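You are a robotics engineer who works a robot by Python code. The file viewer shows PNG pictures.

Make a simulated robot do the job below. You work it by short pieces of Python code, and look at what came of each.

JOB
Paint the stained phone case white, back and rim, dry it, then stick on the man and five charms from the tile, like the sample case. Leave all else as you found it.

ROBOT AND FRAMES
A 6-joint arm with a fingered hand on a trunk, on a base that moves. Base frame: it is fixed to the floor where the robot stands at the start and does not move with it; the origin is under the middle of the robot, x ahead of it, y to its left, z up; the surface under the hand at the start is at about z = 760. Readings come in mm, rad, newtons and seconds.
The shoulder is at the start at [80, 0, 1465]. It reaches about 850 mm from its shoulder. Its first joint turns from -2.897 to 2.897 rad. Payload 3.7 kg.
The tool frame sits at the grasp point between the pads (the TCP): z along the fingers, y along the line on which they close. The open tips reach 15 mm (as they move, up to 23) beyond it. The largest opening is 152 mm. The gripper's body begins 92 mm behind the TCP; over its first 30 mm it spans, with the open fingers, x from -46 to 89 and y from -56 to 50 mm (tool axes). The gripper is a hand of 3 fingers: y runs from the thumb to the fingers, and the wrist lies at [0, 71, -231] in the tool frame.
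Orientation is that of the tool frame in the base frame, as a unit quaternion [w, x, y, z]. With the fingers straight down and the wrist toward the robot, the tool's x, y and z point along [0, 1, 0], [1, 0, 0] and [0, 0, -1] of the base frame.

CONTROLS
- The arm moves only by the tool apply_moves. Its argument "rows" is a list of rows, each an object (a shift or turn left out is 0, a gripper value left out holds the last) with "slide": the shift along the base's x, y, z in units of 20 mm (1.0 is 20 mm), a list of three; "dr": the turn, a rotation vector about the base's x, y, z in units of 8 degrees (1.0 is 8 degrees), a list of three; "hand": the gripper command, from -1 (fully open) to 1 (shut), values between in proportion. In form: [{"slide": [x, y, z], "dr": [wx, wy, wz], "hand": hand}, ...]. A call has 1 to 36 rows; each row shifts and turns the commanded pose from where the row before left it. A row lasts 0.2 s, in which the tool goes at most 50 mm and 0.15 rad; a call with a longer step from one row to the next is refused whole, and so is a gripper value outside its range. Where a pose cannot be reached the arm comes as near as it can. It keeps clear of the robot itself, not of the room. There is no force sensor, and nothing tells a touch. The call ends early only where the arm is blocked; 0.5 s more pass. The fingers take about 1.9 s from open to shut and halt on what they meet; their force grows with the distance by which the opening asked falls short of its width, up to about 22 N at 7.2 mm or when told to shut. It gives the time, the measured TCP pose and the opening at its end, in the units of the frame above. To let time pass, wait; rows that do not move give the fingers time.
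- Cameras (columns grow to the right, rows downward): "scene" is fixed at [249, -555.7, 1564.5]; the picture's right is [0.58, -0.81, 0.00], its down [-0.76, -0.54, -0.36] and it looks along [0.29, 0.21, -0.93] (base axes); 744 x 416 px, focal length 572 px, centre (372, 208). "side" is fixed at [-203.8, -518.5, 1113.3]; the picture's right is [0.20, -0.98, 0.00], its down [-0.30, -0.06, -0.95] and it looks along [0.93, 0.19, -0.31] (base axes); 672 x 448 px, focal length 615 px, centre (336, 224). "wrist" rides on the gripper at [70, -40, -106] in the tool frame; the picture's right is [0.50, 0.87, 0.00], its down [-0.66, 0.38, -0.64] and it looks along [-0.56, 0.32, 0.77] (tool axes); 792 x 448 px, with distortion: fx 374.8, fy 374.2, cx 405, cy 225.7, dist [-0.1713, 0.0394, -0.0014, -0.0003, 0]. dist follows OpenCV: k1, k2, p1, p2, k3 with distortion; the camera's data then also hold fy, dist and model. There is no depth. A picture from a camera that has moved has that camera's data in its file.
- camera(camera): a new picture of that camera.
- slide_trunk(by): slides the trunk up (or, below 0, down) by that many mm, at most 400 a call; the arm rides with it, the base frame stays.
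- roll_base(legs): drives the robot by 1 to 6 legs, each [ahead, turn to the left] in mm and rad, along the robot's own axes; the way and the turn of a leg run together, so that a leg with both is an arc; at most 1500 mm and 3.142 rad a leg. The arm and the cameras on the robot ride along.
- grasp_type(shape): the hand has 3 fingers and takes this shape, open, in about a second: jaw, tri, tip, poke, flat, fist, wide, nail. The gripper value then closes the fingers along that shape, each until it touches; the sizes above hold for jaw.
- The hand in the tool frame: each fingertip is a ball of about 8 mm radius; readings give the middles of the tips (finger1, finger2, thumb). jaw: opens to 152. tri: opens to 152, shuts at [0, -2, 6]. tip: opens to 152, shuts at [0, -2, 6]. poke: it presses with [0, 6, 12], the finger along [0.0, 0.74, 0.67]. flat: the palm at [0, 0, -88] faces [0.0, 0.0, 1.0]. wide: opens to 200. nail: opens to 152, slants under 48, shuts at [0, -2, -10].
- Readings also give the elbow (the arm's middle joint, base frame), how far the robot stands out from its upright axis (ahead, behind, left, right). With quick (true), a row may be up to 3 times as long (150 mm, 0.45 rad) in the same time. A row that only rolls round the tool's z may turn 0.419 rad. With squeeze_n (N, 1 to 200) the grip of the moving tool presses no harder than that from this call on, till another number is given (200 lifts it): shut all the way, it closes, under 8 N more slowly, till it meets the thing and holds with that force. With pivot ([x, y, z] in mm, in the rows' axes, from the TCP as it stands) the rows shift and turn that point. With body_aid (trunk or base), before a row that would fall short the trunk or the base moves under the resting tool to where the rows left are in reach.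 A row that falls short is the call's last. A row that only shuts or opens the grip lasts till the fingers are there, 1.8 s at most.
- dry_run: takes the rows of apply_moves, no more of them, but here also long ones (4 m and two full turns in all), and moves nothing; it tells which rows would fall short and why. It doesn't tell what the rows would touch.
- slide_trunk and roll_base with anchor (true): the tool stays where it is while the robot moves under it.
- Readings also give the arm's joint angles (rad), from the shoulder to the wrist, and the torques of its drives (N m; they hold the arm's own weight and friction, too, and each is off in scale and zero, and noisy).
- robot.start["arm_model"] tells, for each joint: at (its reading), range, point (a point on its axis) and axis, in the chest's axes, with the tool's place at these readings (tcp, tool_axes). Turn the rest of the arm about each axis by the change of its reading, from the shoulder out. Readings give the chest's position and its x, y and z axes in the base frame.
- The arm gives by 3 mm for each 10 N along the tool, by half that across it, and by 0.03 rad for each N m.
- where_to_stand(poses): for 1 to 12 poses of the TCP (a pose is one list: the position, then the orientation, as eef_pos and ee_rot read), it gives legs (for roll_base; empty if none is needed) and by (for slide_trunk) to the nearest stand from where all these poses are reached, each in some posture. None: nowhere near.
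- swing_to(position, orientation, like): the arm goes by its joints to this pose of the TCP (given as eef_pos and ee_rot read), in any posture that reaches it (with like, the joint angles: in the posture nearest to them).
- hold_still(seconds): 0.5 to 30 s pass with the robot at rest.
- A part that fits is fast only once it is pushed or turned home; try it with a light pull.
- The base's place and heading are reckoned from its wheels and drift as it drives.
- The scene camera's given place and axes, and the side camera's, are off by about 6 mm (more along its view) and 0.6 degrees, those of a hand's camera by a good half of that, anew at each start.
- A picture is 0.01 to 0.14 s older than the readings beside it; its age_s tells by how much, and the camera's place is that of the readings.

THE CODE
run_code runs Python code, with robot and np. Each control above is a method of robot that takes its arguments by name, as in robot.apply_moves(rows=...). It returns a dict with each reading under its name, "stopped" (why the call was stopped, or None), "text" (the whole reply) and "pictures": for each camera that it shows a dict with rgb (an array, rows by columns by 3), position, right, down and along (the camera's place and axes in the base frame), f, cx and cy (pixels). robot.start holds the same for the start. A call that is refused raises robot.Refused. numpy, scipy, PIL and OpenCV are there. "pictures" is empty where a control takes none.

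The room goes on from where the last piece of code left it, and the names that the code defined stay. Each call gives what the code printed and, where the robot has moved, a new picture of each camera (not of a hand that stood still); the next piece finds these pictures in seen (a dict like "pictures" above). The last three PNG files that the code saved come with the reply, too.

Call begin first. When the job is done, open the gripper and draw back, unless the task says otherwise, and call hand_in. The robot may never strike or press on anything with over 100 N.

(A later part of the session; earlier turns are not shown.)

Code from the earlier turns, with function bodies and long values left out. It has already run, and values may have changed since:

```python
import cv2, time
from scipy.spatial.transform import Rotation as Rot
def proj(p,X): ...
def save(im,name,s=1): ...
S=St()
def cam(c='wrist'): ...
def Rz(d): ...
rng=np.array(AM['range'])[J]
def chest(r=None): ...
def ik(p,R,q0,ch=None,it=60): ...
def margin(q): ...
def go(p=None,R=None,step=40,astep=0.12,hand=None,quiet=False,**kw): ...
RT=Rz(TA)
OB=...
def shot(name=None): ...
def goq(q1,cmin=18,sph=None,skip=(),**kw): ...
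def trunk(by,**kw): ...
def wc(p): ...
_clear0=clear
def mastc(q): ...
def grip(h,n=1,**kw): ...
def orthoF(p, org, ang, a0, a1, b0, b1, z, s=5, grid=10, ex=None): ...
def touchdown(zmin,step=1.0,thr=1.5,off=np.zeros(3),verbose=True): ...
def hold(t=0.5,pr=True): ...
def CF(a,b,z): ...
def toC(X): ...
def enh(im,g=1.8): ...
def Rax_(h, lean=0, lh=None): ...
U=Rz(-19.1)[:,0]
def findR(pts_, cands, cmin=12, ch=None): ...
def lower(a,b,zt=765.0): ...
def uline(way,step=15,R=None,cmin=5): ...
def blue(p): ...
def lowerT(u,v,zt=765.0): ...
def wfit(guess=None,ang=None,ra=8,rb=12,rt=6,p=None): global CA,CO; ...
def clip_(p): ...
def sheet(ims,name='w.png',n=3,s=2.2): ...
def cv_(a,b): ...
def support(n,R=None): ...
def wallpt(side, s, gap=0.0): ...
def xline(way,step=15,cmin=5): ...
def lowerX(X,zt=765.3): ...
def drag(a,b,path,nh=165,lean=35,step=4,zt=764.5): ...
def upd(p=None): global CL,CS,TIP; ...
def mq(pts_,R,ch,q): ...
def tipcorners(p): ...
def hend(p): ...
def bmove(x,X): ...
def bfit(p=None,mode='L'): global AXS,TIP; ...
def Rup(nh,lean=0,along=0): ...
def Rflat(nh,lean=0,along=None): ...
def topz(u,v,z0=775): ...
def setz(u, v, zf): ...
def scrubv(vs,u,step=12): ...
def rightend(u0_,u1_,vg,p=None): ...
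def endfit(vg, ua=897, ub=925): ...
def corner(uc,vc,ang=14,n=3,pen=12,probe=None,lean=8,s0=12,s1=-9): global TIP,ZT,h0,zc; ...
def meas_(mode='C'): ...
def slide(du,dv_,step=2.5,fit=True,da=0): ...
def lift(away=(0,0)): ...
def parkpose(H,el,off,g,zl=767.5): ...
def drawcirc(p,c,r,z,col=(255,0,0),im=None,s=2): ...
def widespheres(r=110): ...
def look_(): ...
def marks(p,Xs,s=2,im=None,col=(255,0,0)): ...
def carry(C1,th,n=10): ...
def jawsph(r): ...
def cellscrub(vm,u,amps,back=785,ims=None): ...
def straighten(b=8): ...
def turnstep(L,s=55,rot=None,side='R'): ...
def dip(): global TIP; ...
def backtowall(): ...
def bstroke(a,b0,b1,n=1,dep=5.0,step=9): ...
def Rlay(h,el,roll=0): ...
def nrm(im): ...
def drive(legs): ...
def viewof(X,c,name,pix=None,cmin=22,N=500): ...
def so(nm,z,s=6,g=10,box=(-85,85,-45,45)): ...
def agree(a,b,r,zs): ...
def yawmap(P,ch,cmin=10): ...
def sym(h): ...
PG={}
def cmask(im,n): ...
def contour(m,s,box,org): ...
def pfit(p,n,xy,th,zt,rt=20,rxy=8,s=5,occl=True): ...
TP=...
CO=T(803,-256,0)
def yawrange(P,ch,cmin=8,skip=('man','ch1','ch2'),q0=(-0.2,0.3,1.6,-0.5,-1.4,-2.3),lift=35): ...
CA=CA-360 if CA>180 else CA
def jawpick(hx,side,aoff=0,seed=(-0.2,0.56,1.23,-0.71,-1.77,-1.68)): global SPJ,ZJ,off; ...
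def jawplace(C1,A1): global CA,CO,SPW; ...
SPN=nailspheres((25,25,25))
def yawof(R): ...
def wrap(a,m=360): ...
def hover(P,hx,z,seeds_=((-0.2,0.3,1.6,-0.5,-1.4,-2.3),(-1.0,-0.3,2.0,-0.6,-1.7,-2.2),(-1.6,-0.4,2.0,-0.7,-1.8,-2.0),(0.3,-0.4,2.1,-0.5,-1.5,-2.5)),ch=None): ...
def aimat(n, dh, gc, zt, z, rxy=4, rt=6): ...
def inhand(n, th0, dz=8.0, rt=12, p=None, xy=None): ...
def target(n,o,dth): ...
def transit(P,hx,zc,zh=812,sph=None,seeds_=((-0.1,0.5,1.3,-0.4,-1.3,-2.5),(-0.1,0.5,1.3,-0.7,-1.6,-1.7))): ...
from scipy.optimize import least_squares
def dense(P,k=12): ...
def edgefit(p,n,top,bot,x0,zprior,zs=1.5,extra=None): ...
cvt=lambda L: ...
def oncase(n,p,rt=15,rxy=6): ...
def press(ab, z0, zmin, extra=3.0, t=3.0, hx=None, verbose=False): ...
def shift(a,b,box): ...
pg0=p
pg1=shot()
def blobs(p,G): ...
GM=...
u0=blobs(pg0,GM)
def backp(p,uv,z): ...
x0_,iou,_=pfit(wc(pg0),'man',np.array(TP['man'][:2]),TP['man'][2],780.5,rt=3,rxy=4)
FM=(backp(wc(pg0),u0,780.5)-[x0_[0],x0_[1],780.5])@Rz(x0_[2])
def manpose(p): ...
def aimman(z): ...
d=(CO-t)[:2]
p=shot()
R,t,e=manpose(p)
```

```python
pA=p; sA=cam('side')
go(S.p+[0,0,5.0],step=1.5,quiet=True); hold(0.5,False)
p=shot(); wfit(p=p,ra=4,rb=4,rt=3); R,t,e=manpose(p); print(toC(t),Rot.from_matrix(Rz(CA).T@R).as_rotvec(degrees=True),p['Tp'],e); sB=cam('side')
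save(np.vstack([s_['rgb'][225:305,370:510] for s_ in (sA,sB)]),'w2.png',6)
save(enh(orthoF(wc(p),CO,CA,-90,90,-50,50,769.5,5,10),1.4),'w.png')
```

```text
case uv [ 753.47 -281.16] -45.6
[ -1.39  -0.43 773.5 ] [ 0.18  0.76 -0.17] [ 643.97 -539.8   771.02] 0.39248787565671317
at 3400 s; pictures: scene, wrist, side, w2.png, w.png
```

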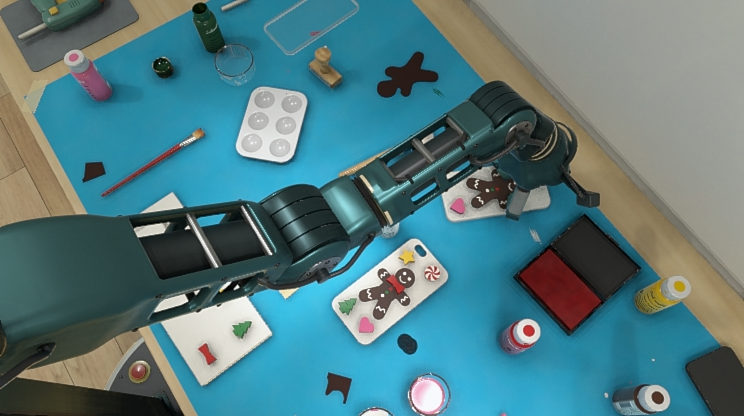

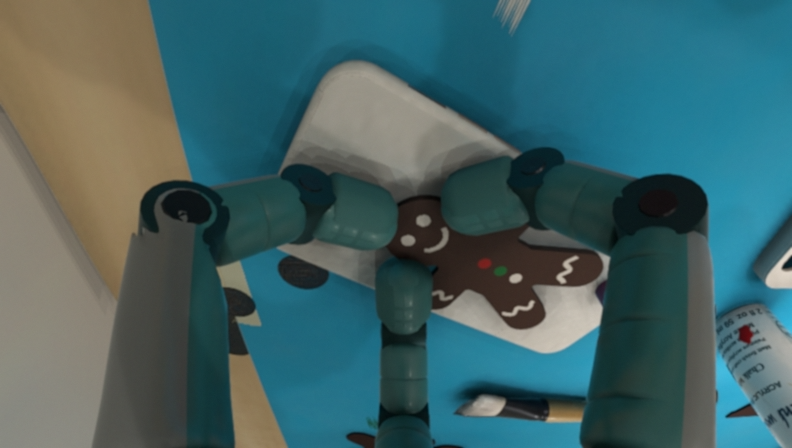

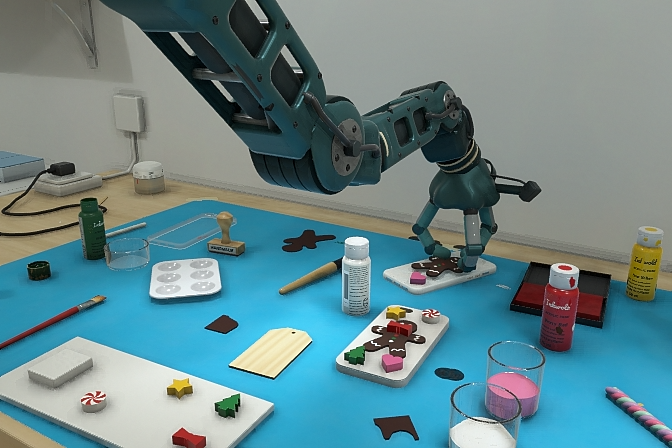

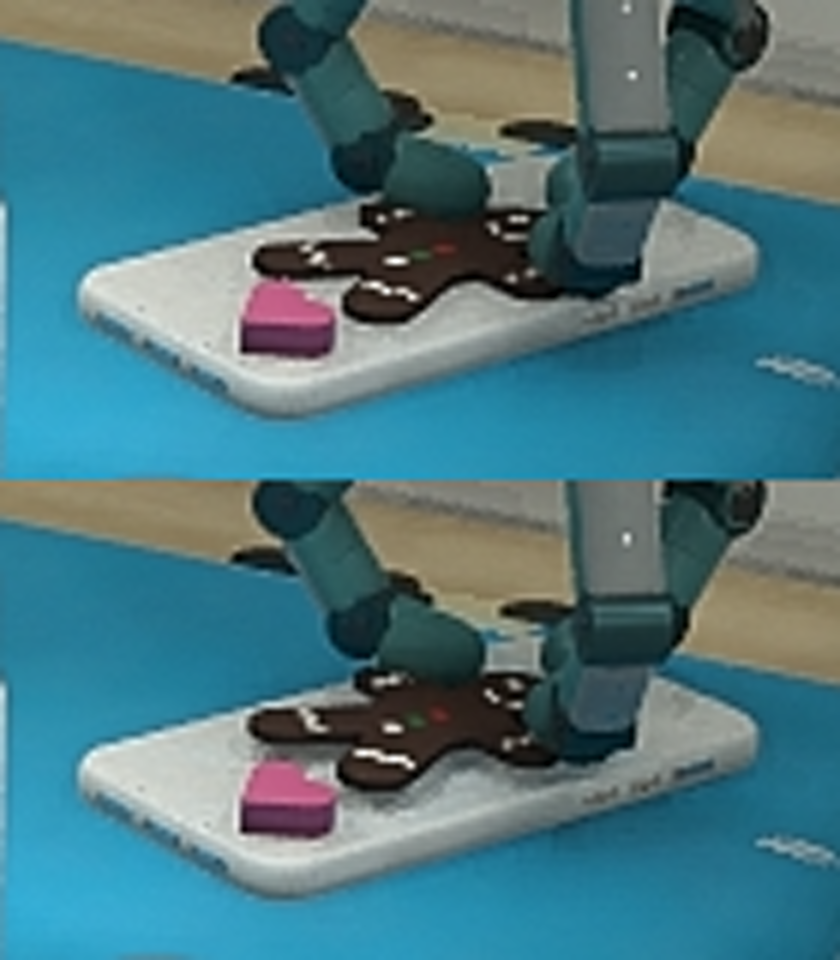

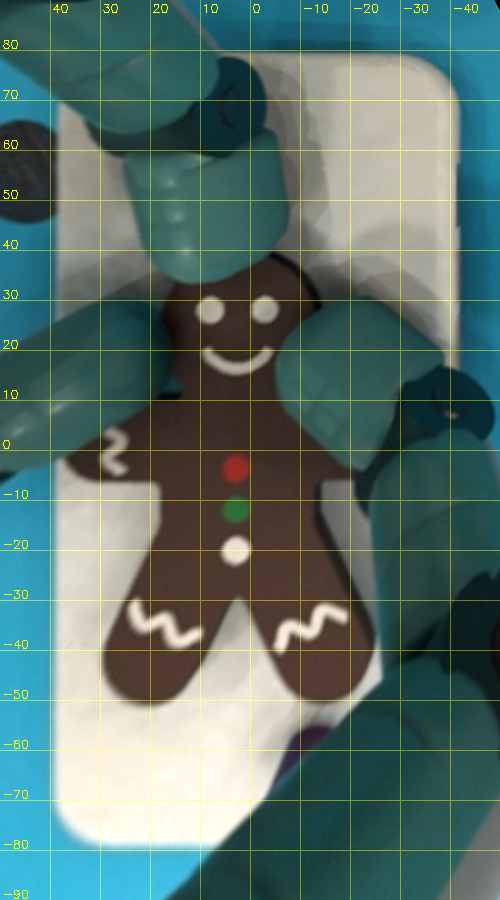

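```python
go(S.p+Rz(CA)@[-0.8,2.6,0],quiet=True); hold(0.5,False)
print(touchdown(765,0.7,2.0,verbose=False),S.p[2])
p=shot(); wfit(p=p,ra=4,rb=4,rt=3); R,t,e=manpose(p); print(toC(t),Rot.from_matrix(Rz(CA).T@R).as_rotvec(degrees=True),p['Tp'])
save(enh(orthoF(wc(p),CO,CA,-90,90,-50,50,769.5,5,10),1.4),'w.png')
```

```text
True 766.1999999999991
case uv [ 754.46 -280.93] -45.9
[ -1.7    2.53 769.5 ] [-0.62  0.7   0.21] [ 646.78 -537.66  766.99]
at 3406 s; pictures: scene, wrist, side, w.png
```

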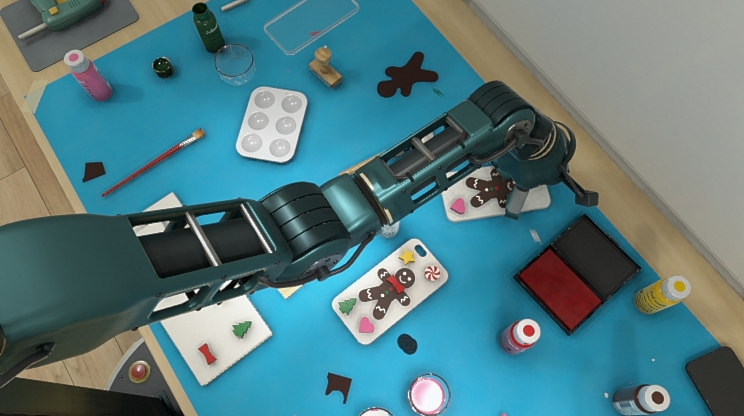

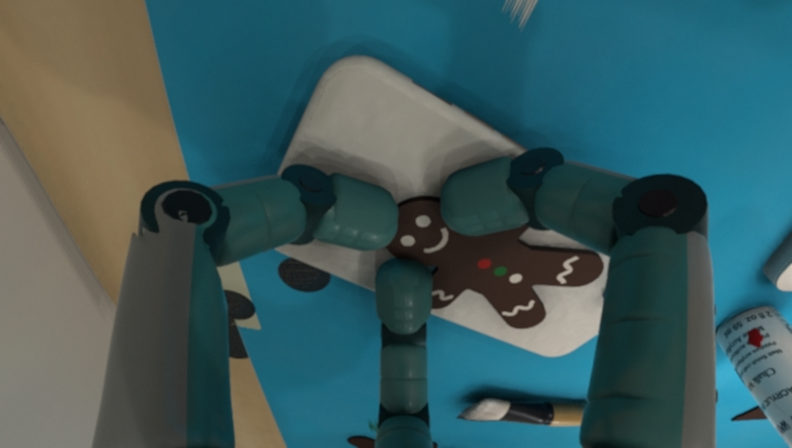

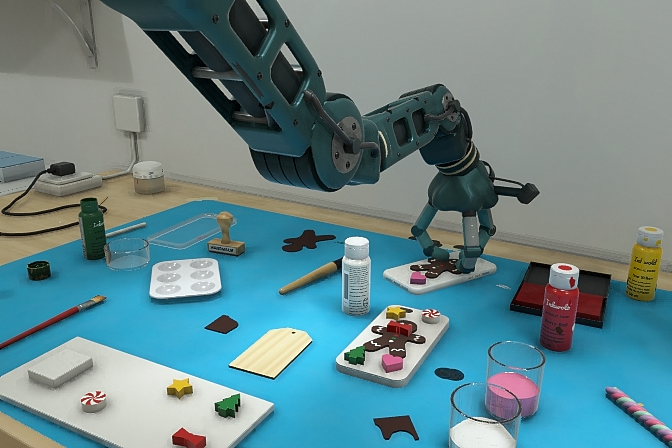

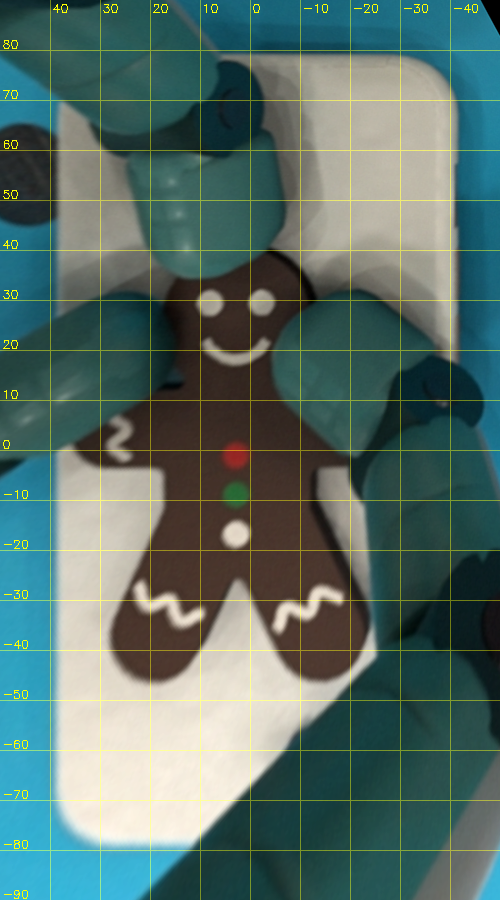

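```python
go(S.p+[0,0,1.8],quiet=True); hold(0.5,False)
grip(0.5,n=3); hold(0.5,False); p0=shot()
go(S.p+[0,0,14],step=3,quiet=True); go(S.p+[0,0,14],Rax_(224),step=5,quiet=True); grip(0.42); hold(0.5,False)
p=shot(); wfit(p=p,ra=4,rb=4,rt=3); c,r,v=oncase('man',p,rt=6)
save(enh(np.hstack([orthoF(wc(q_),CO,CA,-90,90,-50,50,769.5,5,10) for q_ in (p0,p)]),1.4),'w.png')
```

```text
0.5 gap 43.5 [[31.4, 17.7, -8.4], [-30.3, 17.2, -8.4], [-0.1, -28.4, -9.6]] [645.6, -538.8, 769.3]
0.42 gap 41.9 [[26.1, 15.4, -11.2], [-26.4, 14.9, -9.1], [0.0, -29.7, -10.3]] [644.5, -539.0, 795.9]
case uv [ 753.8  -280.05] -45.7
man at [ 0.  -0.7] want (0.0, 0.0) rot 0.4 0.71
at 3412 s; pictures: scene, wrist, side, w.png
```

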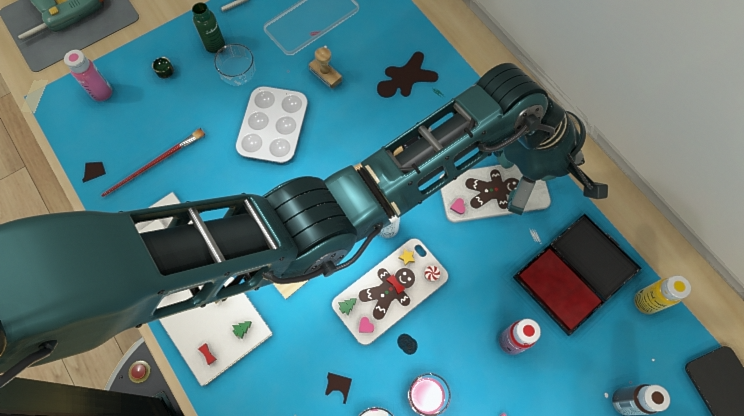

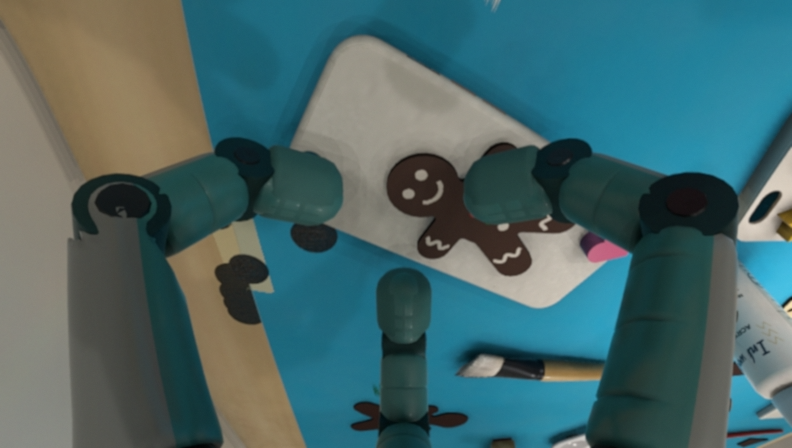

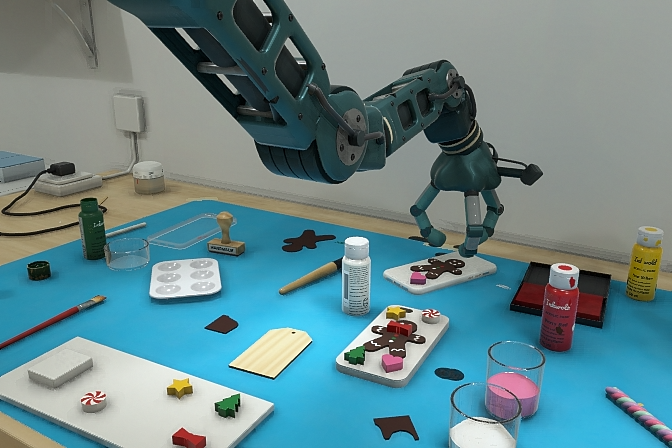

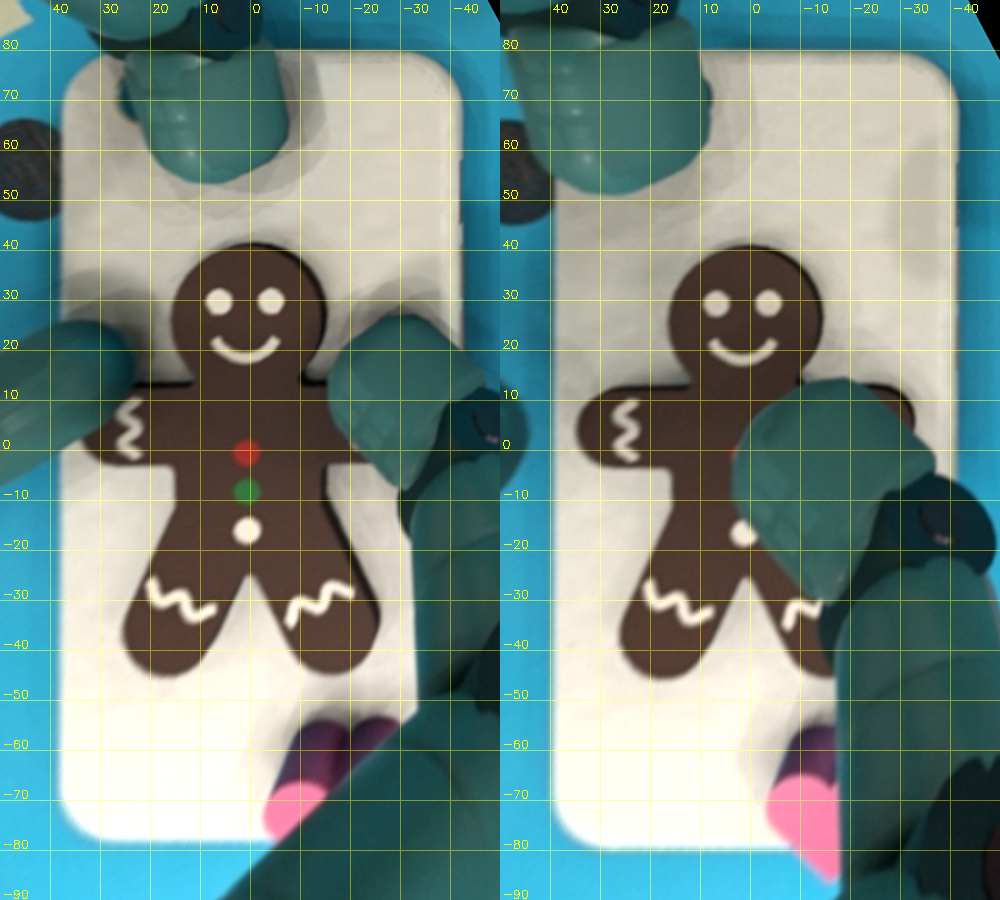

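```python
grip(1.0); hold(0.5,False)
for ab in ((0,-0.5),(22,-0.5),(-14,-0.5)):
    pp=press(ab,777,766,extra=4.5,t=3.0)
go(np.r_[CF(8,0,0)[:2],800],step=8,quiet=True); grip(0.42); hold(0.5,False)
p=shot(); wfit(p=p,ra=4,rb=4,rt=3); c,r,v=oncase('man',p,rt=6); c,r,v=oncase('heart',p,rt=6)
```

```text
1.0 gap 0.1 [[7.5, 3.7, -7.3], [-7.2, 3.2, -7.3], [0.2, -8.0, -8.5]] [644.5, -539.1, 795.9]
err [-1.35 -1.  ]
touch at 772.0 cmd 766.9 F 6.3
err [-0.59 -0.42]
touch at 771.7 cmd 766.9 F 6.6
err [-0.85  0.99]
touch at 771.5 cmd 766.1 F 9.5
0.42 gap 43.1 [[26.5, 14.2, -10.5], [-26.1, 14.7, -9.2], [0.1, -31.0, -10.3]] [625.9, -517.4, 799.3]
case uv [ 753.15 -281.33] -46.1
man at [ 0.3 -0.2] want (0.0, 0.0) rot 1.3 0.78
heart at [-67.  -29.7] want (-62.0, -19.2) rot 0.8 0.0
at 3453 s; pictures: scene, wrist, side
```

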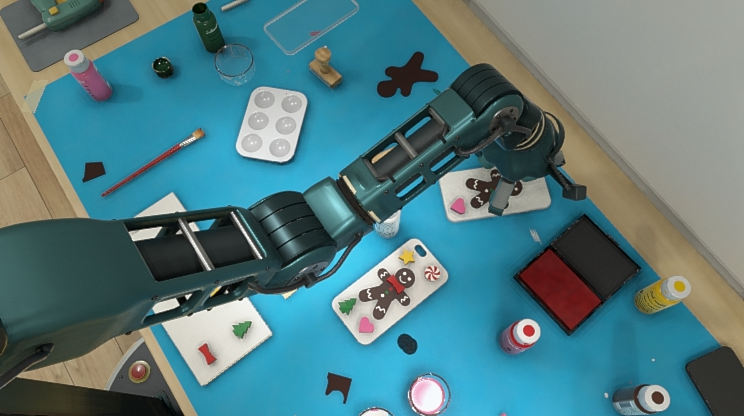

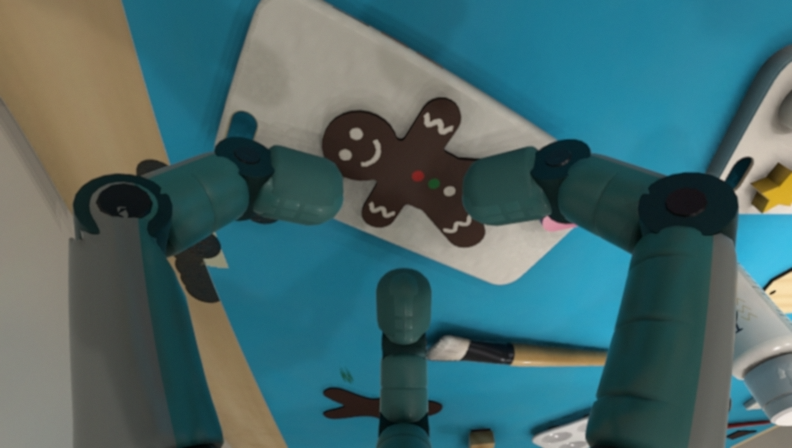

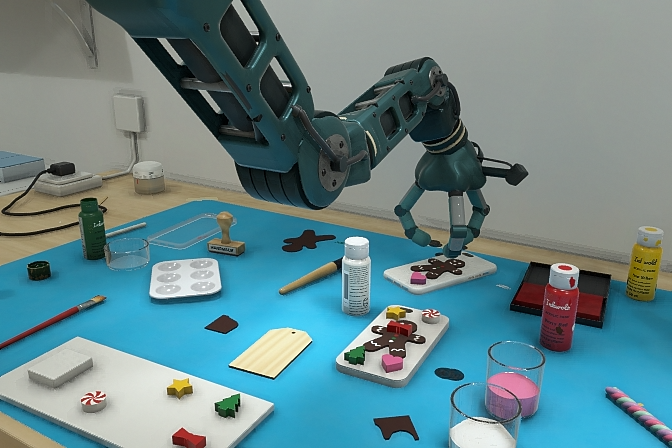

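```python
grip(0.45); X=CF(36,0,0); go(np.r_[X[:2],780],Rax_((CA-90)%360),step=8,quiet=True); hold(0.5,False)
p=shot(); wfit(p=p,ra=4,rb=4,rt=3); e=(CF(36,0,0)-p['Tp'])[:2]; print(e)
go(np.r_[S.p[:2]+e,772.5],step=3,quiet=True); hold(0.5,False); print(touchdown(765,0.8,1.5,verbose=False),S.p[2],S.last['eef_pos'])
go(S.p+[0,0,2.2],quiet=True); hold(0.5,False); sa=cam('scene'); C0=CO.copy()
grip(1.0,squeeze_n=5); hold(1.0); go(S.p-U*5,step=1.5,quiet=True); hold(0.5,False); sb=cam('scene')
grip(0.45,n=2); hold(0.5,False); go(S.p+[0,0,28],step=5,quiet=True); hold(0.5,False)
print('case end shift px',shift(sa,sb,(436,168,470,228)))
p=shot(); wfit(p=p,ra=8,rb=8,rt=4); c,r,v=oncase('man',p,rt=6); print((CO-C0)@RT)
```

```text
0.45 gap 42.0 [[26.5, 14.2, -10.5], [-26.1, 14.7, -9.2], [-0.1, -29.5, -10.1]] [625.9, -517.4, 799.3]
case uv [ 754.85 -282.77] -45.8
[ 0.81 -1.65]
True 767.7000000000003 [645.5, -539.4, 766.8]
1.0 gap 31.4 [[20.7, 11.9, -9.1], [-20.4, 11.7, -9.0], [0.3, -22.6, -10.1]] [645.4, -539.2, 767.4]
hold 3461.8 21.8 [[21.1, 12.5, -9.9], [-20.5, 11.5, -9.3], [-0.1, -12.8, -10.7]] [645.4, -539.4, 767.0] [0.47, 15.95, 0.0, 5.37, -0.29, 0.48, -0.06]
0.45 gap 44.8 [[31.7, 17.4, -7.1], [-30.6, 18.0, -7.9], [-0.1, -28.5, -9.8]] [641.5, -539.0, 771.6]
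case end shift px (array([-1.69,  1.84], dtype=float32), 0.982)
case uv [ 744.98 -284.71] -45.4
man at [-0.3  0.3] want (0.0, 0.0) rot -1.6 0.71
[-9.87 -1.94  0.  ]
at 3468 s; pictures: scene, wrist, side
```

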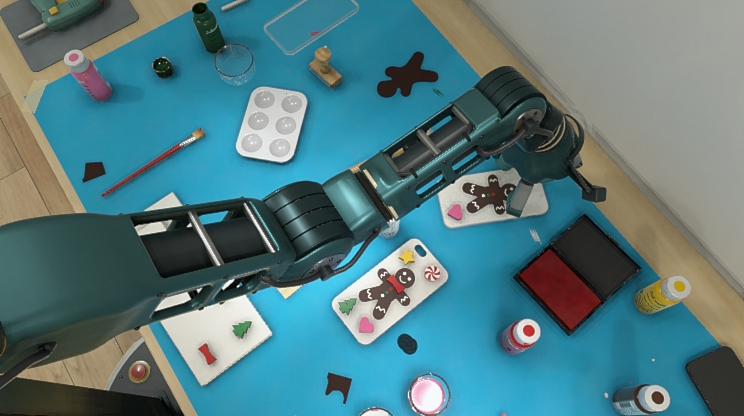

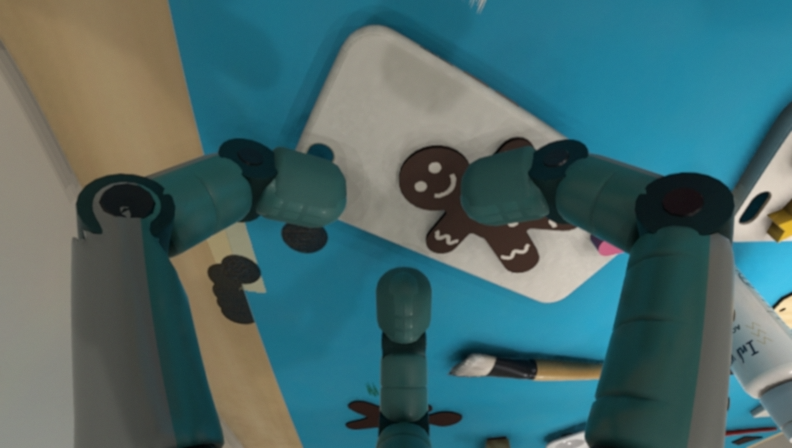

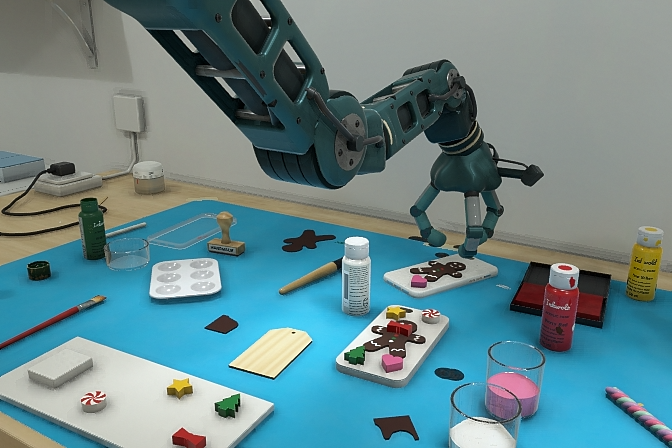

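```python
OB['case']=(CO[0],CO[1],85,781); OB['man']=(268,-141,34,781)
def seatplot(n,phi,gc,r=25):
    im=np.full((400,400,3),255,np.uint8); s=6; f=lambda P:np.round(np.c_[200-P[:,1]*s,200-P[:,0]*s]).astype(np.int32)
    cv2.fillPoly(im,[f(PG[n])],(200,80,80)); D=dense(PG[n],10); rs=[]
    for k in range(3):
        d=np.array([np.cos(np.radians(phi+120*k)),np.sin(np.radians(phi+120*k))]); rr=r
        while rr>0 and np.linalg.norm(D-(np.array(gc)+d*rr),axis=1).min()>6: rr-=0.1
        rs.append(round(rr,1)); c=f((np.array(gc)+d*rr)[None])[0]; cv2.circle(im,tuple(int(t) for t in c),36,(0,120,120),2); cv2.line(im,tuple(int(t) for t in f(np.array([gc],float))[0]),tuple(int(t) for t in f((np.array(gc)+d*32)[None])[0]),(0,0,0),1)
    print(n,phi,gc,rs); return im
sheet([seatplot('bow',0,(0,0)),seatplot('bow',0,(-3,0)),seatplot('bow',0,(-6,0)),seatplot('star',36,(0,0)),seatplot('tree',60,(0,0)),seatplot('tree',60,(-2,0))],'w.png',3,1)
go(S.p+[0,0,20],step=10,quiet=True); trunk(1450-chest()[0][2])
```

```text
bow 0 (0, 0) [10.0, 20.5, 20.5]
bow 0 (-3, 0) [13.0, 17.8, 17.8]
bow 0 (-6, 0) [16.0, 11.8, 11.8]
star 36 (0, 0) [12.9, 17.8, 17.8]
tree 60 (0, 0) [13.2, 20.0, 13.2]
tree 60 (-2, 0) [13.3, 18.0, 13.3]
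trunk [49.0, -268.4, 1446.7] [640.1, -537.9, 1020.3] None
at 3472 s; pictures: scene, wrist, side, w.png
```

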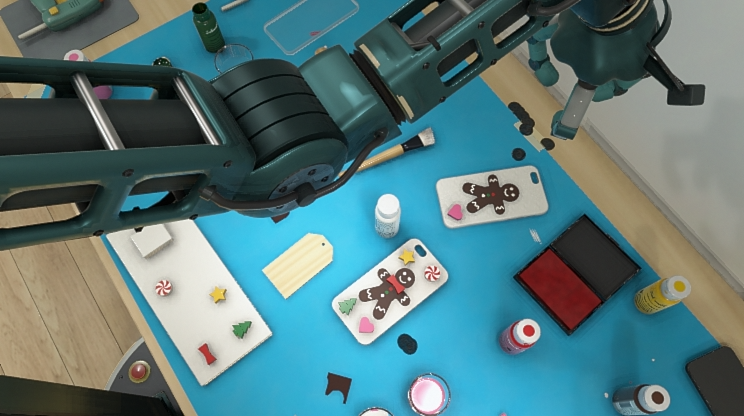

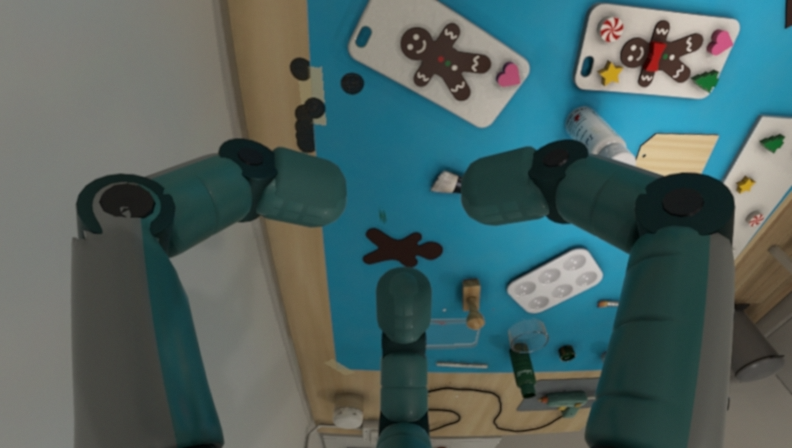

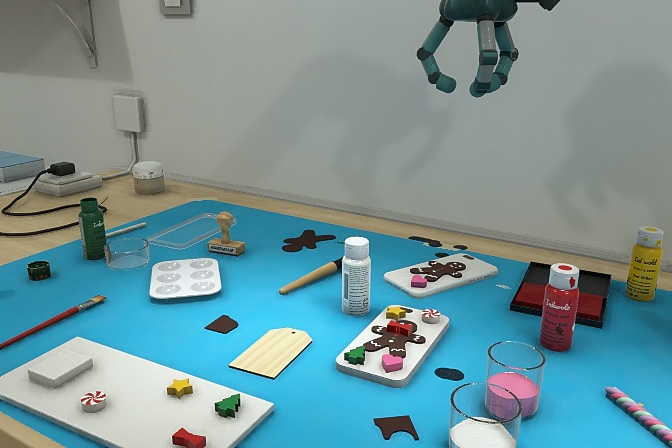

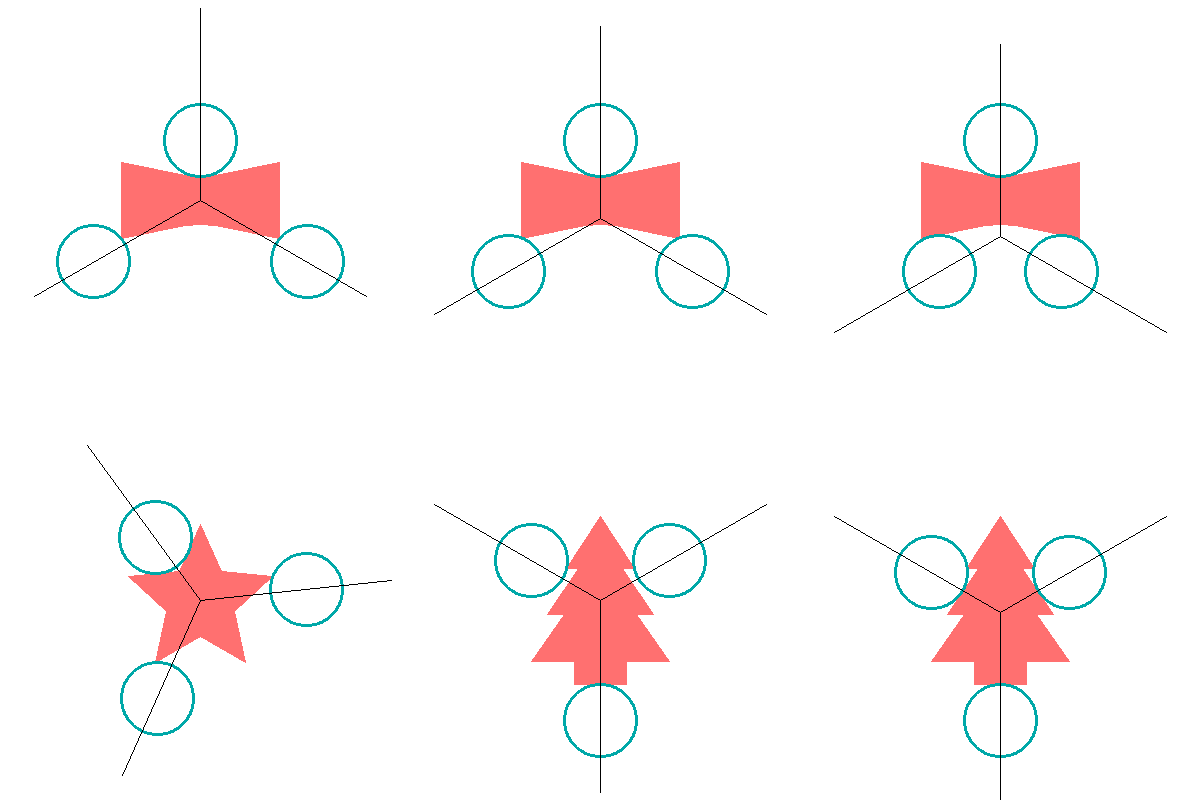

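```python
def approach(n,dh,gc,h=0.5,seeds_=None,ztop=776.5):
    hxp=(TP[n][2]+dh)%360; G=np.r_[TP[n][:2],0]+Rz(TP[n][2])@[*gc,0]
    q=hover(G,hxp,815) if seeds_ is None else hover(G,hxp,815,seeds_); ql=hover(G,hxp,766,[q]); print(hxp,q,ql,mastc(q),mastc(ql),_clear0(np.r_[G[:2],768],Rax_(hxp),ql,None,SPN,('ch1','ch2'),False))
    grip(h); goq(q,sph=SPN,quiet=True,cmin=15); go(np.r_[G[:2],792],Rax_(hxp),step=8,quiet=True); hold(0.5,False)
    v1=aimat(n,dh,gc,ztop,782,rxy=6,rt=9); hold(0.5,False)
    v2=aimat(n,dh,gc,ztop,779); hold(0.5,False)
    p=shot(); sheet([v1,v2],'w2.png',2,1.5); save(enh(p['rgb'][100:340,240:570],1.6),'w.png',3); return p
n='bow'; p=approach('bow',270,(-5,0),0.5)
```

```text
Traceback (most recent call last):
  File "code326", line 8, in <module>
    n='bow'; p=approach('bow',270,(-5,0),0.5)
               ~~~~~~~~^^^^^^^^^^^^^^^^^^^^^^
  File "code326", line 3, in approach
    q=hover(G,hxp,815) if seeds_ is None else hover(G,hxp,815,seeds_); ql=hover(G,hxp,766,[q]); print(hxp,q,ql,mastc(q),mastc(ql),_clear0(np.r_[G[:2],768],Rax_(hxp),ql,None,SPN,('ch1','ch2'),False))
      ~~~~~^^^^^^^^^^^
  File "code291", line 12, in hover
    assert out,'no ik'; return max(out,key=lambda q:min(margin(q),0.3)+min(mastc(q),60)/300)
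           ^^^
AssertionError: no ik
at 3472 s; pictures: none, as the robot has not moved
```

```python
def reach(n,dh,gc,du=0,zc=1450,zs=(810,766)):
    cp,cR=chest(); ch=(np.r_[cp[:2],zc]+U*du,cR); hxp=(TP[n][2]+dh)%360; G=np.r_[TP[n][:2],0]+Rz(TP[n][2])@[*gc,0]
    best=None
    for s_ in ((-0.2,0.3,1.6,-0.5,-1.4,-2.3),(-1.0,-0.3,2.0,-0.6,-1.7,-2.2),(-1.6,-0.4,2.0,-0.7,-1.8,-2.0),(0.3,-0.4,2.1,-0.5,-1.5,-2.5),(-2.2,-0.5,1.9,-0.7,-1.3,-2.3)):
        qs=[]; s=np.array(s_)
        for z in zs:
            q,e=ik(np.r_[G[:2],z],Rax_(hxp),s,ch); s=q
            if e>1e-3: break
            qs.append(q)
        else:
            sc=(round(min(margin(q) for q in qs),2),round(min(mastc(q) for q in qs)))
            k=min(sc[0],0.3)+min(sc[1],60)/300
            if best is None or k>best[0]: best=(k,sc,qs[-1].round(2))
    return None if best is None else best[1:]
for du in (0,-30,-60):
    for zc in (1380,1420,1450,1470):
        print(du,zc,reach('bow',270,(-5,0),du,zc))
```

```text
0 1380 ((0.22, -70), array([-0.39, -0.87,  2.03, -0.45, -0.54, -2.47]))
0 1420 ((0.28, -77), array([-0.39, -0.8 ,  1.85, -0.55, -0.44, -2.36]))
0 1450 ((0.33, -80), array([-0.39, -0.74,  1.7 , -0.67, -0.37, -2.23]))
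0 1470 ((0.36, -80), array([-0.38, -0.7 ,  1.6 , -0.78, -0.32, -2.11]))
-30 1380 None
-30 1420 None
-30 1450 None
-30 1470 None
-60 1380 None
-60 1420 None
-60 1450 None
-60 1470 None
at 3472 s; pictures: none, as the robot has not moved
```

```python
print(rng)
def allik(P,hx,ch=None,N=60,seed=0):
    rs=np.random.RandomState(seed); out=[]
    for i in range(N):
        s=rs.uniform(rng[:,0],rng[:,1]); q,e=ik(np.array(P,float),Rax_(hx),s,ch)
        if e<1e-3 and not any(np.abs(q-o_).max()<0.05 for o_ in out): out.append(q)
    return [(q.round(2),round(margin(q),2),round(mastc(q))) for q in out]
G=np.r_[TP['bow'][:2],0]+Rz(TP['bow'][2])@[-5,0,0]; cp,cR=chest()
for du in (0,-45,-90):
  for zc in (1400,1450):
    print(du,zc,allik(np.r_[G[:2],768],253,(np.r_[cp[:2],zc]+U*du,cR),40))
```

```text
[[-2.86  2.86]
 [-1.15  2.16]
 [ 0.03  2.57]
 [-2.86  2.86]
 [-2.01  0.96]
 [-3.    3.  ]]
0 1400 [(array([ 2.74, -0.78,  1.95,  0.24, -1.82,  0.35]), 0.13, 69), (array([-0.42, -0.84,  1.95, -0.51, -0.51, -2.38]), 0.31, -67), (array([-0.42, -0.84,  1.95,  2.63,  0.51,  0.76]), 0.24, -67)]
0 1450 [(array([ 2.74, -0.7 ,  1.71,  0.24, -1.68,  0.32]), 0.13, 69), (array([-0.41, -0.75,  1.71, -0.69, -0.39, -2.2 ]), 0.4, -77), (array([-0.42, -0.75,  1.71,  2.45,  0.39,  0.95]), 0.4, -76)]
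-45 1400 [(array([ 0.13, -0.72,  1.94,  0.21, -0.54,  2.84]), 0.17, -80)]
-45 1450 [(array([ 0.13, -0.64,  1.71,  0.28, -0.39,  2.75]), 0.25, -80), (array([ 0.13, -0.64,  1.71, -2.86,  0.39, -0.39]), 0.0, -80)]
-90 1400 [(array([ 0.06, -0.6 ,  1.92,  0.1 , -0.62,  2.99]), 0.02, -80)]
-90 1450 [(array([ 0.06, -0.53,  1.68,  0.14, -0.45,  2.95]), 0.06, -79)]
at 3472 s; pictures: none, as the robot has not moved
```

```python
def chk(n,dh,gc,du=0,zc=1450,z=768,N=30):
    G=np.r_[TP[n][:2],0]+Rz(TP[n][2])@[*gc,0]; cp,cR=chest()
    return [t for t in allik(np.r_[G[:2],z],(TP[n][2]+dh)%360,(np.r_[cp[:2],zc]+U*du,cR),N) if t[1]>0.04 and t[2]>0]
for du in (0,-40):
    for zc in (1420,1465):
        print('bow',du,zc,chk('bow',210,(5,0),du,zc),chk('bow',210,(5,0),du,zc,815))
cp,cR=chest()
for zc in (1200,1245,1280):
    print('place',zc,[t for t in allik(CF(14,0,771),(CA+210)%360,(np.r_[cp[:2],zc],cR),30) if t[1]>0.04])
```

```text
bow 0 1420 [(array([-1.05, -0.61,  1.84, -0.6 , -1.6 , -0.97]), 0.41, 10), (array([ 2.09, -0.93,  1.83, -2.2 ,  0.78, -1.73]), 0.18, 112), (array([ 2.09, -0.93,  1.83,  0.94, -0.78,  1.42]), 0.23, 112)] [(array([-1.05, -0.66,  2.04, -0.61, -1.73, -1.06]), 0.28, 16), (array([ 2.09, -1.02,  2.04, -2.29,  0.85, -1.6 ]), 0.11, 112)]
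bow 0 1465 [(array([-1.05, -0.54,  1.61, -0.6 , -1.47, -0.89]), 0.53, 6), (array([ 2.09, -0.83,  1.61, -2.09,  0.71, -1.88]), 0.25, 112), (array([ 2.09, -0.83,  1.61,  1.05, -0.71,  1.27]), 0.32, 112)] [(array([-1.05, -0.61,  1.84, -0.6 , -1.6 , -0.98]), 0.4, 10), (array([ 2.09, -0.93,  1.84, -2.21,  0.78, -1.72]), 0.18, 112), (array([ 2.09, -0.93,  1.84,  0.93, -0.78,  1.42]), 0.22, 112)]
bow -40 1420 [(array([ 2.47, -0.98,  1.81,  0.89, -0.96,  1.11]), 0.17, 152)] []
bow -40 1465 [(array([ 2.47, -0.87,  1.59, -2.18,  0.89, -2.15]), 0.07, 152), (array([ 2.47, -0.87,  1.59,  0.96, -0.89,  0.99]), 0.28, 152)] [(array([ 2.47, -0.98,  1.82,  0.89, -0.97,  1.11]), 0.17, 152)]
place 1200 [(array([-0.03,  0.83,  0.9 , -0.7 , -1.67, -1.7 ]), 0.34, 340)]
place 1245 [(array([-0.03,  0.85,  0.69, -0.7 , -1.53, -1.57]), 0.48, 344)]
place 1280 [(array([-0.03,  0.97,  0.29, -0.73, -1.31, -1.39]), 0.26, 366)]
at 3472 s; pictures: none, as the robot has not moved
```

```python
def reach2(n,dh,gc,du,zc):
    cp,cR=chest(); ch=(np.r_[cp[:2],zc]+U*du,cR); hxp=(TP[n][2]+dh)%360; G=np.r_[TP[n][:2],0]+Rz(TP[n][2])@[*gc,0]; best=None
    for s_ in [(a,-0.5,1.8,-0.6,-1.5,-1.2) for a in (-2,-1.4,-0.7,0,0.7,1.4)]+[(1.2,-0.5,1.8,0.0,-1,-2.5),(0.8,-0.5,1.8,-0.6,-0.8,-2.8)]:
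        q,e=ik(np.r_[G[:2],766],Rax_(hxp),np.array(s_),ch)
        if e>1e-3 or q[4]>0 or abs(q[0])>2: continue
        q2,e=ik(np.r_[G[:2],815],Rax_(hxp),q,ch)
        if e>1e-3: continue
        sc=(round(min(margin(q),margin(q2)),2),round(min(mastc(q),mastc(q2)))); k=min(sc[0],0.3)+min(sc[1],60)/300
        if best is None or k>best[0]: best=(k,sc,q.round(2))
    return None if best is None else best[1:]
for n_,dh,gc in (('bow',210,(5,0)),('candy',210,(0,0)),('star',186,(0,0)),('star',210,(0,0)),('tree',210,(-2,0))):
    for du in (40,20,0,-40,-80):
        print(n_,dh,du,[reach2(n_,dh,gc,du,zc) for zc in (1380,1440)])
```

```text
bow 210 40 [None, ((0.08, 72), array([-1.68, -0.6 ,  1.74, -0.28, -1.78, -0.41]))]
bow 210 20 [((0.03, 65), array([-1.35, -0.68,  2.01, -0.49, -1.84, -0.79])), ((0.2, 54), array([-1.35, -0.6 ,  1.74, -0.47, -1.67, -0.69]))]
bow 210 0 [((0.17, 15), array([-1.05, -0.66,  2.01, -0.61, -1.7 , -1.04])), ((0.33, 8), array([-1.05, -0.58,  1.73, -0.6 , -1.54, -0.93]))]
bow 210 -40 [((0.36, -52), array([-0.67, -0.58,  1.98, -0.69, -1.51, -1.37])), ((0.52, -51), array([-0.67, -0.51,  1.71, -0.71, -1.36, -1.24]))]
bow 210 -80 [((0.43, -56), array([-0.47, -0.49,  1.94, -0.7 , -1.43, -1.56])), ((0.61, -47), array([-0.47, -0.42,  1.66, -0.74, -1.27, -1.41]))]
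candy 210 40 [None, None]
candy 210 20 [None, None]
candy 210 0 [None, ((0.01, 54), array([-1.43, -0.29,  1.58, -0.44, -1.83, -0.69]))]
candy 210 -40 [None, ((0.11, 40), array([-1.21, -0.27,  1.56, -0.54, -1.74, -0.88]))]
candy 210 -80 [((0.03, 34), array([-1.03, -0.27,  1.8 , -0.64, -1.84, -1.17])), ((0.2, 37), array([-1.03, -0.22,  1.52, -0.61, -1.65, -1.04]))]
star 186 40 [None, ((0.01, 15), array([-1.07, -0.37,  1.63, -0.4 , -1.84, -0.62]))]
star 186 20 [None, ((0.05, 10), array([-0.96, -0.34,  1.61, -0.46, -1.8 , -0.73]))]
star 186 0 [None, ((0.08, 10), array([-0.87, -0.31,  1.59, -0.51, -1.77, -0.81]))]
star 186 -40 [None, ((0.15, 21), array([-0.71, -0.23,  1.53, -0.57, -1.71, -0.95]))]
star 186 -80 [((0.02, 38), array([-0.6 , -0.19,  1.73, -0.64, -1.84, -1.19])), ((0.2, 42), array([-0.6 , -0.14,  1.45, -0.61, -1.65, -1.05]))]
star 210 40 [None, ((0.15, 29), array([-1.23, -0.42,  1.66, -0.53, -1.7 , -0.84]))]
star 210 20 [((0.04, 12), array([-1.09, -0.46,  1.93, -0.61, -1.82, -1.08])), ((0.22, 13), array([-1.09, -0.4 ,  1.65, -0.59, -1.64, -0.96]))]
star 210 0 [((0.11, 0), array([-0.97, -0.43,  1.91, -0.64, -1.76, -1.19])), ((0.28, 4), array([-0.97, -0.37,  1.64, -0.63, -1.58, -1.06]))]
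star 210 -40 [((0.2, -1), array([-0.77, -0.36,  1.87, -0.68, -1.66, -1.36])), ((0.38, 5), array([-0.77, -0.3 ,  1.59, -0.68, -1.49, -1.22]))]
star 210 -80 [((0.27, 16), array([-0.63, -0.27,  1.8 , -0.7 , -1.59, -1.48])), ((0.45, 20), array([-0.63, -0.22,  1.52, -0.71, -1.42, -1.34]))]
tree 210 40 [((0.24, -8), array([-0.93, -0.64,  2.  , -0.65, -1.64, -1.16])), ((0.4, -12), array([-0.93, -0.56,  1.72, -0.65, -1.48, -1.04]))]
tree 210 20 [((0.33, -41), array([-0.74, -0.6 ,  1.99, -0.69, -1.54, -1.32])), ((0.49, -41), array([-0.74, -0.53,  1.71, -0.7 , -1.39, -1.19]))]
tree 210 0 [((0.39, -61), array([-0.61, -0.55,  1.97, -0.7 , -1.48, -1.44])), ((0.55, -55), array([-0.61, -0.49,  1.7 , -0.72, -1.32, -1.3 ]))]
tree 210 -40 [((0.44, -49), array([-0.44, -0.46,  1.92, -0.7 , -1.41, -1.6 ])), ((0.62, -40), array([-0.44, -0.4 ,  1.65, -0.74, -1.25, -1.45]))]
tree 210 -80 [((0.48, -19), array([-0.34, -0.35,  1.86, -0.69, -1.38, -1.7 ])), ((0.66, -12), array([-0.34, -0.3 ,  1.58, -0.73, -1.21, -1.55]))]
at 3472 s; pictures: none, as the robot has not moved
```

```python
drive([[20,0]])
n='bow'; p=approach('bow',210,(5,0),0.5,seeds_=[(-1.35,-0.6,1.74,-0.47,-1.67,-0.69)])
```

```text
base [68.6, -271.4, -0.331] [ 153.63 -234.01] None [661.1, -543.9, 1018.6]
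192.8 [-1.38 -0.66  1.93 -0.47 -1.8  -0.73] [-1.38 -0.59  1.7  -0.46 -1.66 -0.66] 67.47788609649169 57.91813266270606 (96.3, 'man', 12)
0.5 gap 38.5 [[24.3, 13.9, -10.8], [-24.7, 13.5, -9.7], [0.3, -27.2, -9.3]] [660.2, -545.9, 1019.7]
bow [ 186.58 -315.44  -17.53] 0.83 err [1.63 2.86] -0.2 z 793.9
bow [ 185.02 -315.37  -19.52] 0.83 err [-0.59 -0.21] -2.2 z 783.0
at 3484 s; pictures: scene, wrist, side, w2.png, w.png
```

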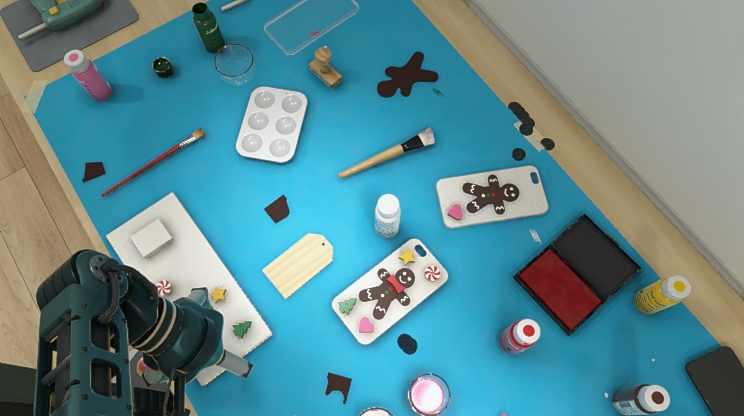

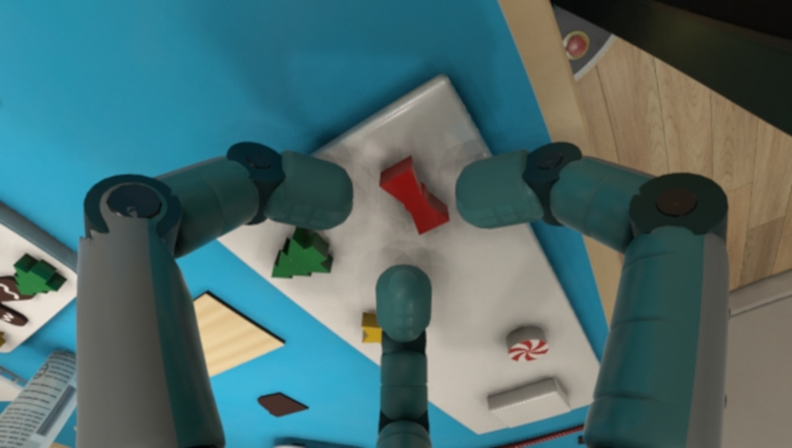

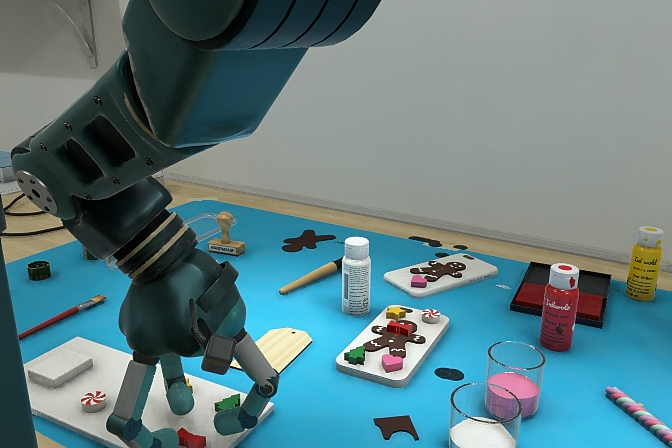

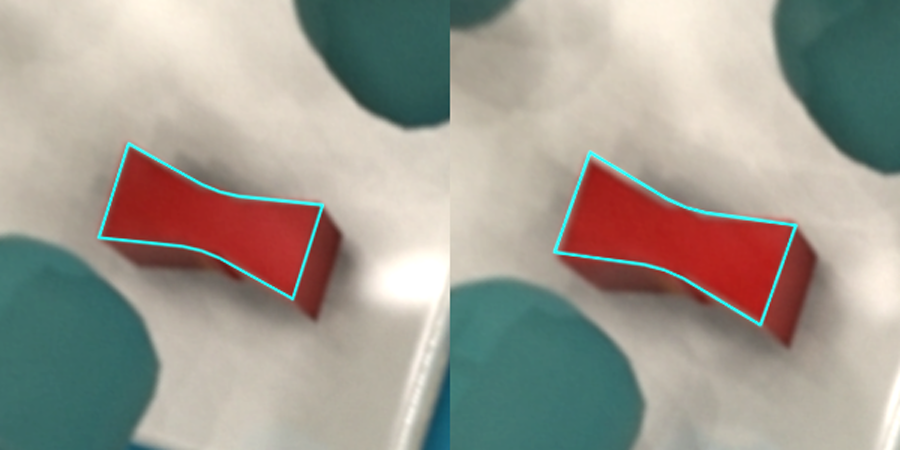

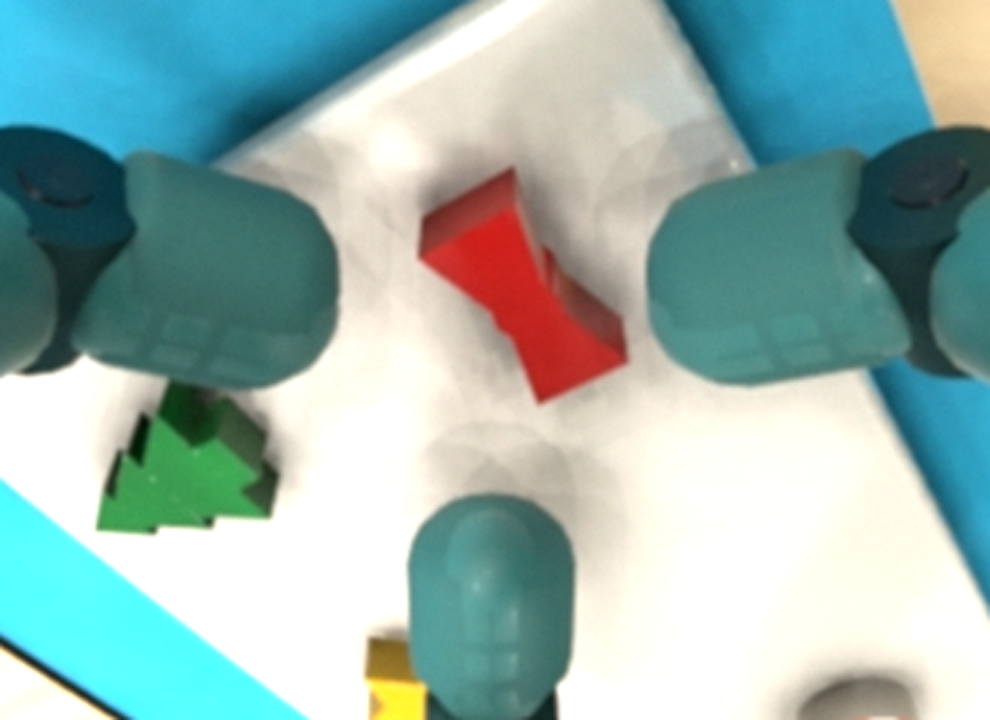

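```python
def take(n,back=2.0,zt=776.5,dy=0):
    go(np.r_[S.p[:2],772],Rz(dy)@S.R,step=3,quiet=True); hold(0.5,False)
    ok=touchdown(763,0.8,1.5,verbose=False); zt_=S.last['eef_pos'][2]; print(ok,'touch cmd',S.p[2],'meas',zt_); assert ok
    go(S.p+[0,0,back+1.2],quiet=True); hold(0.5,False); pa=shot()
    grip(1.0,squeeze_n=5); hold(1.5); pb=shot()
    go(S.p+[0,0,16],step=4,quiet=True); hold(0.7); pc=shot()
    save(np.hstack([enh(q_['rgb'][130:300,325:485],1.6) for q_ in (pa,pb,pc)]),'w.png',3); return pa,pb,pc
pa,pb,pc=take('bow',dy=1.5)
for dz in (5,7): print(inhand('bow',150,dz=dz,p=pc,rt=15)[:3])
```

```text
False touch cmd 763.2000000000005 meas 765.7
Traceback (most recent call last):
  File "code332", line 8, in <module>
    pa,pb,pc=take('bow',dy=1.5)
             ~~~~^^^^^^^^^^^^^^
  File "code332", line 3, in take
    ok=touchdown(763,0.8,1.5,verbose=False); zt_=S.last['eef_pos'][2]; print(ok,'touch cmd',S.p[2],'meas',zt_); assert ok
                                                                                                                       ^^
AssertionError
at 3490 s; pictures: scene, wrist, side
```

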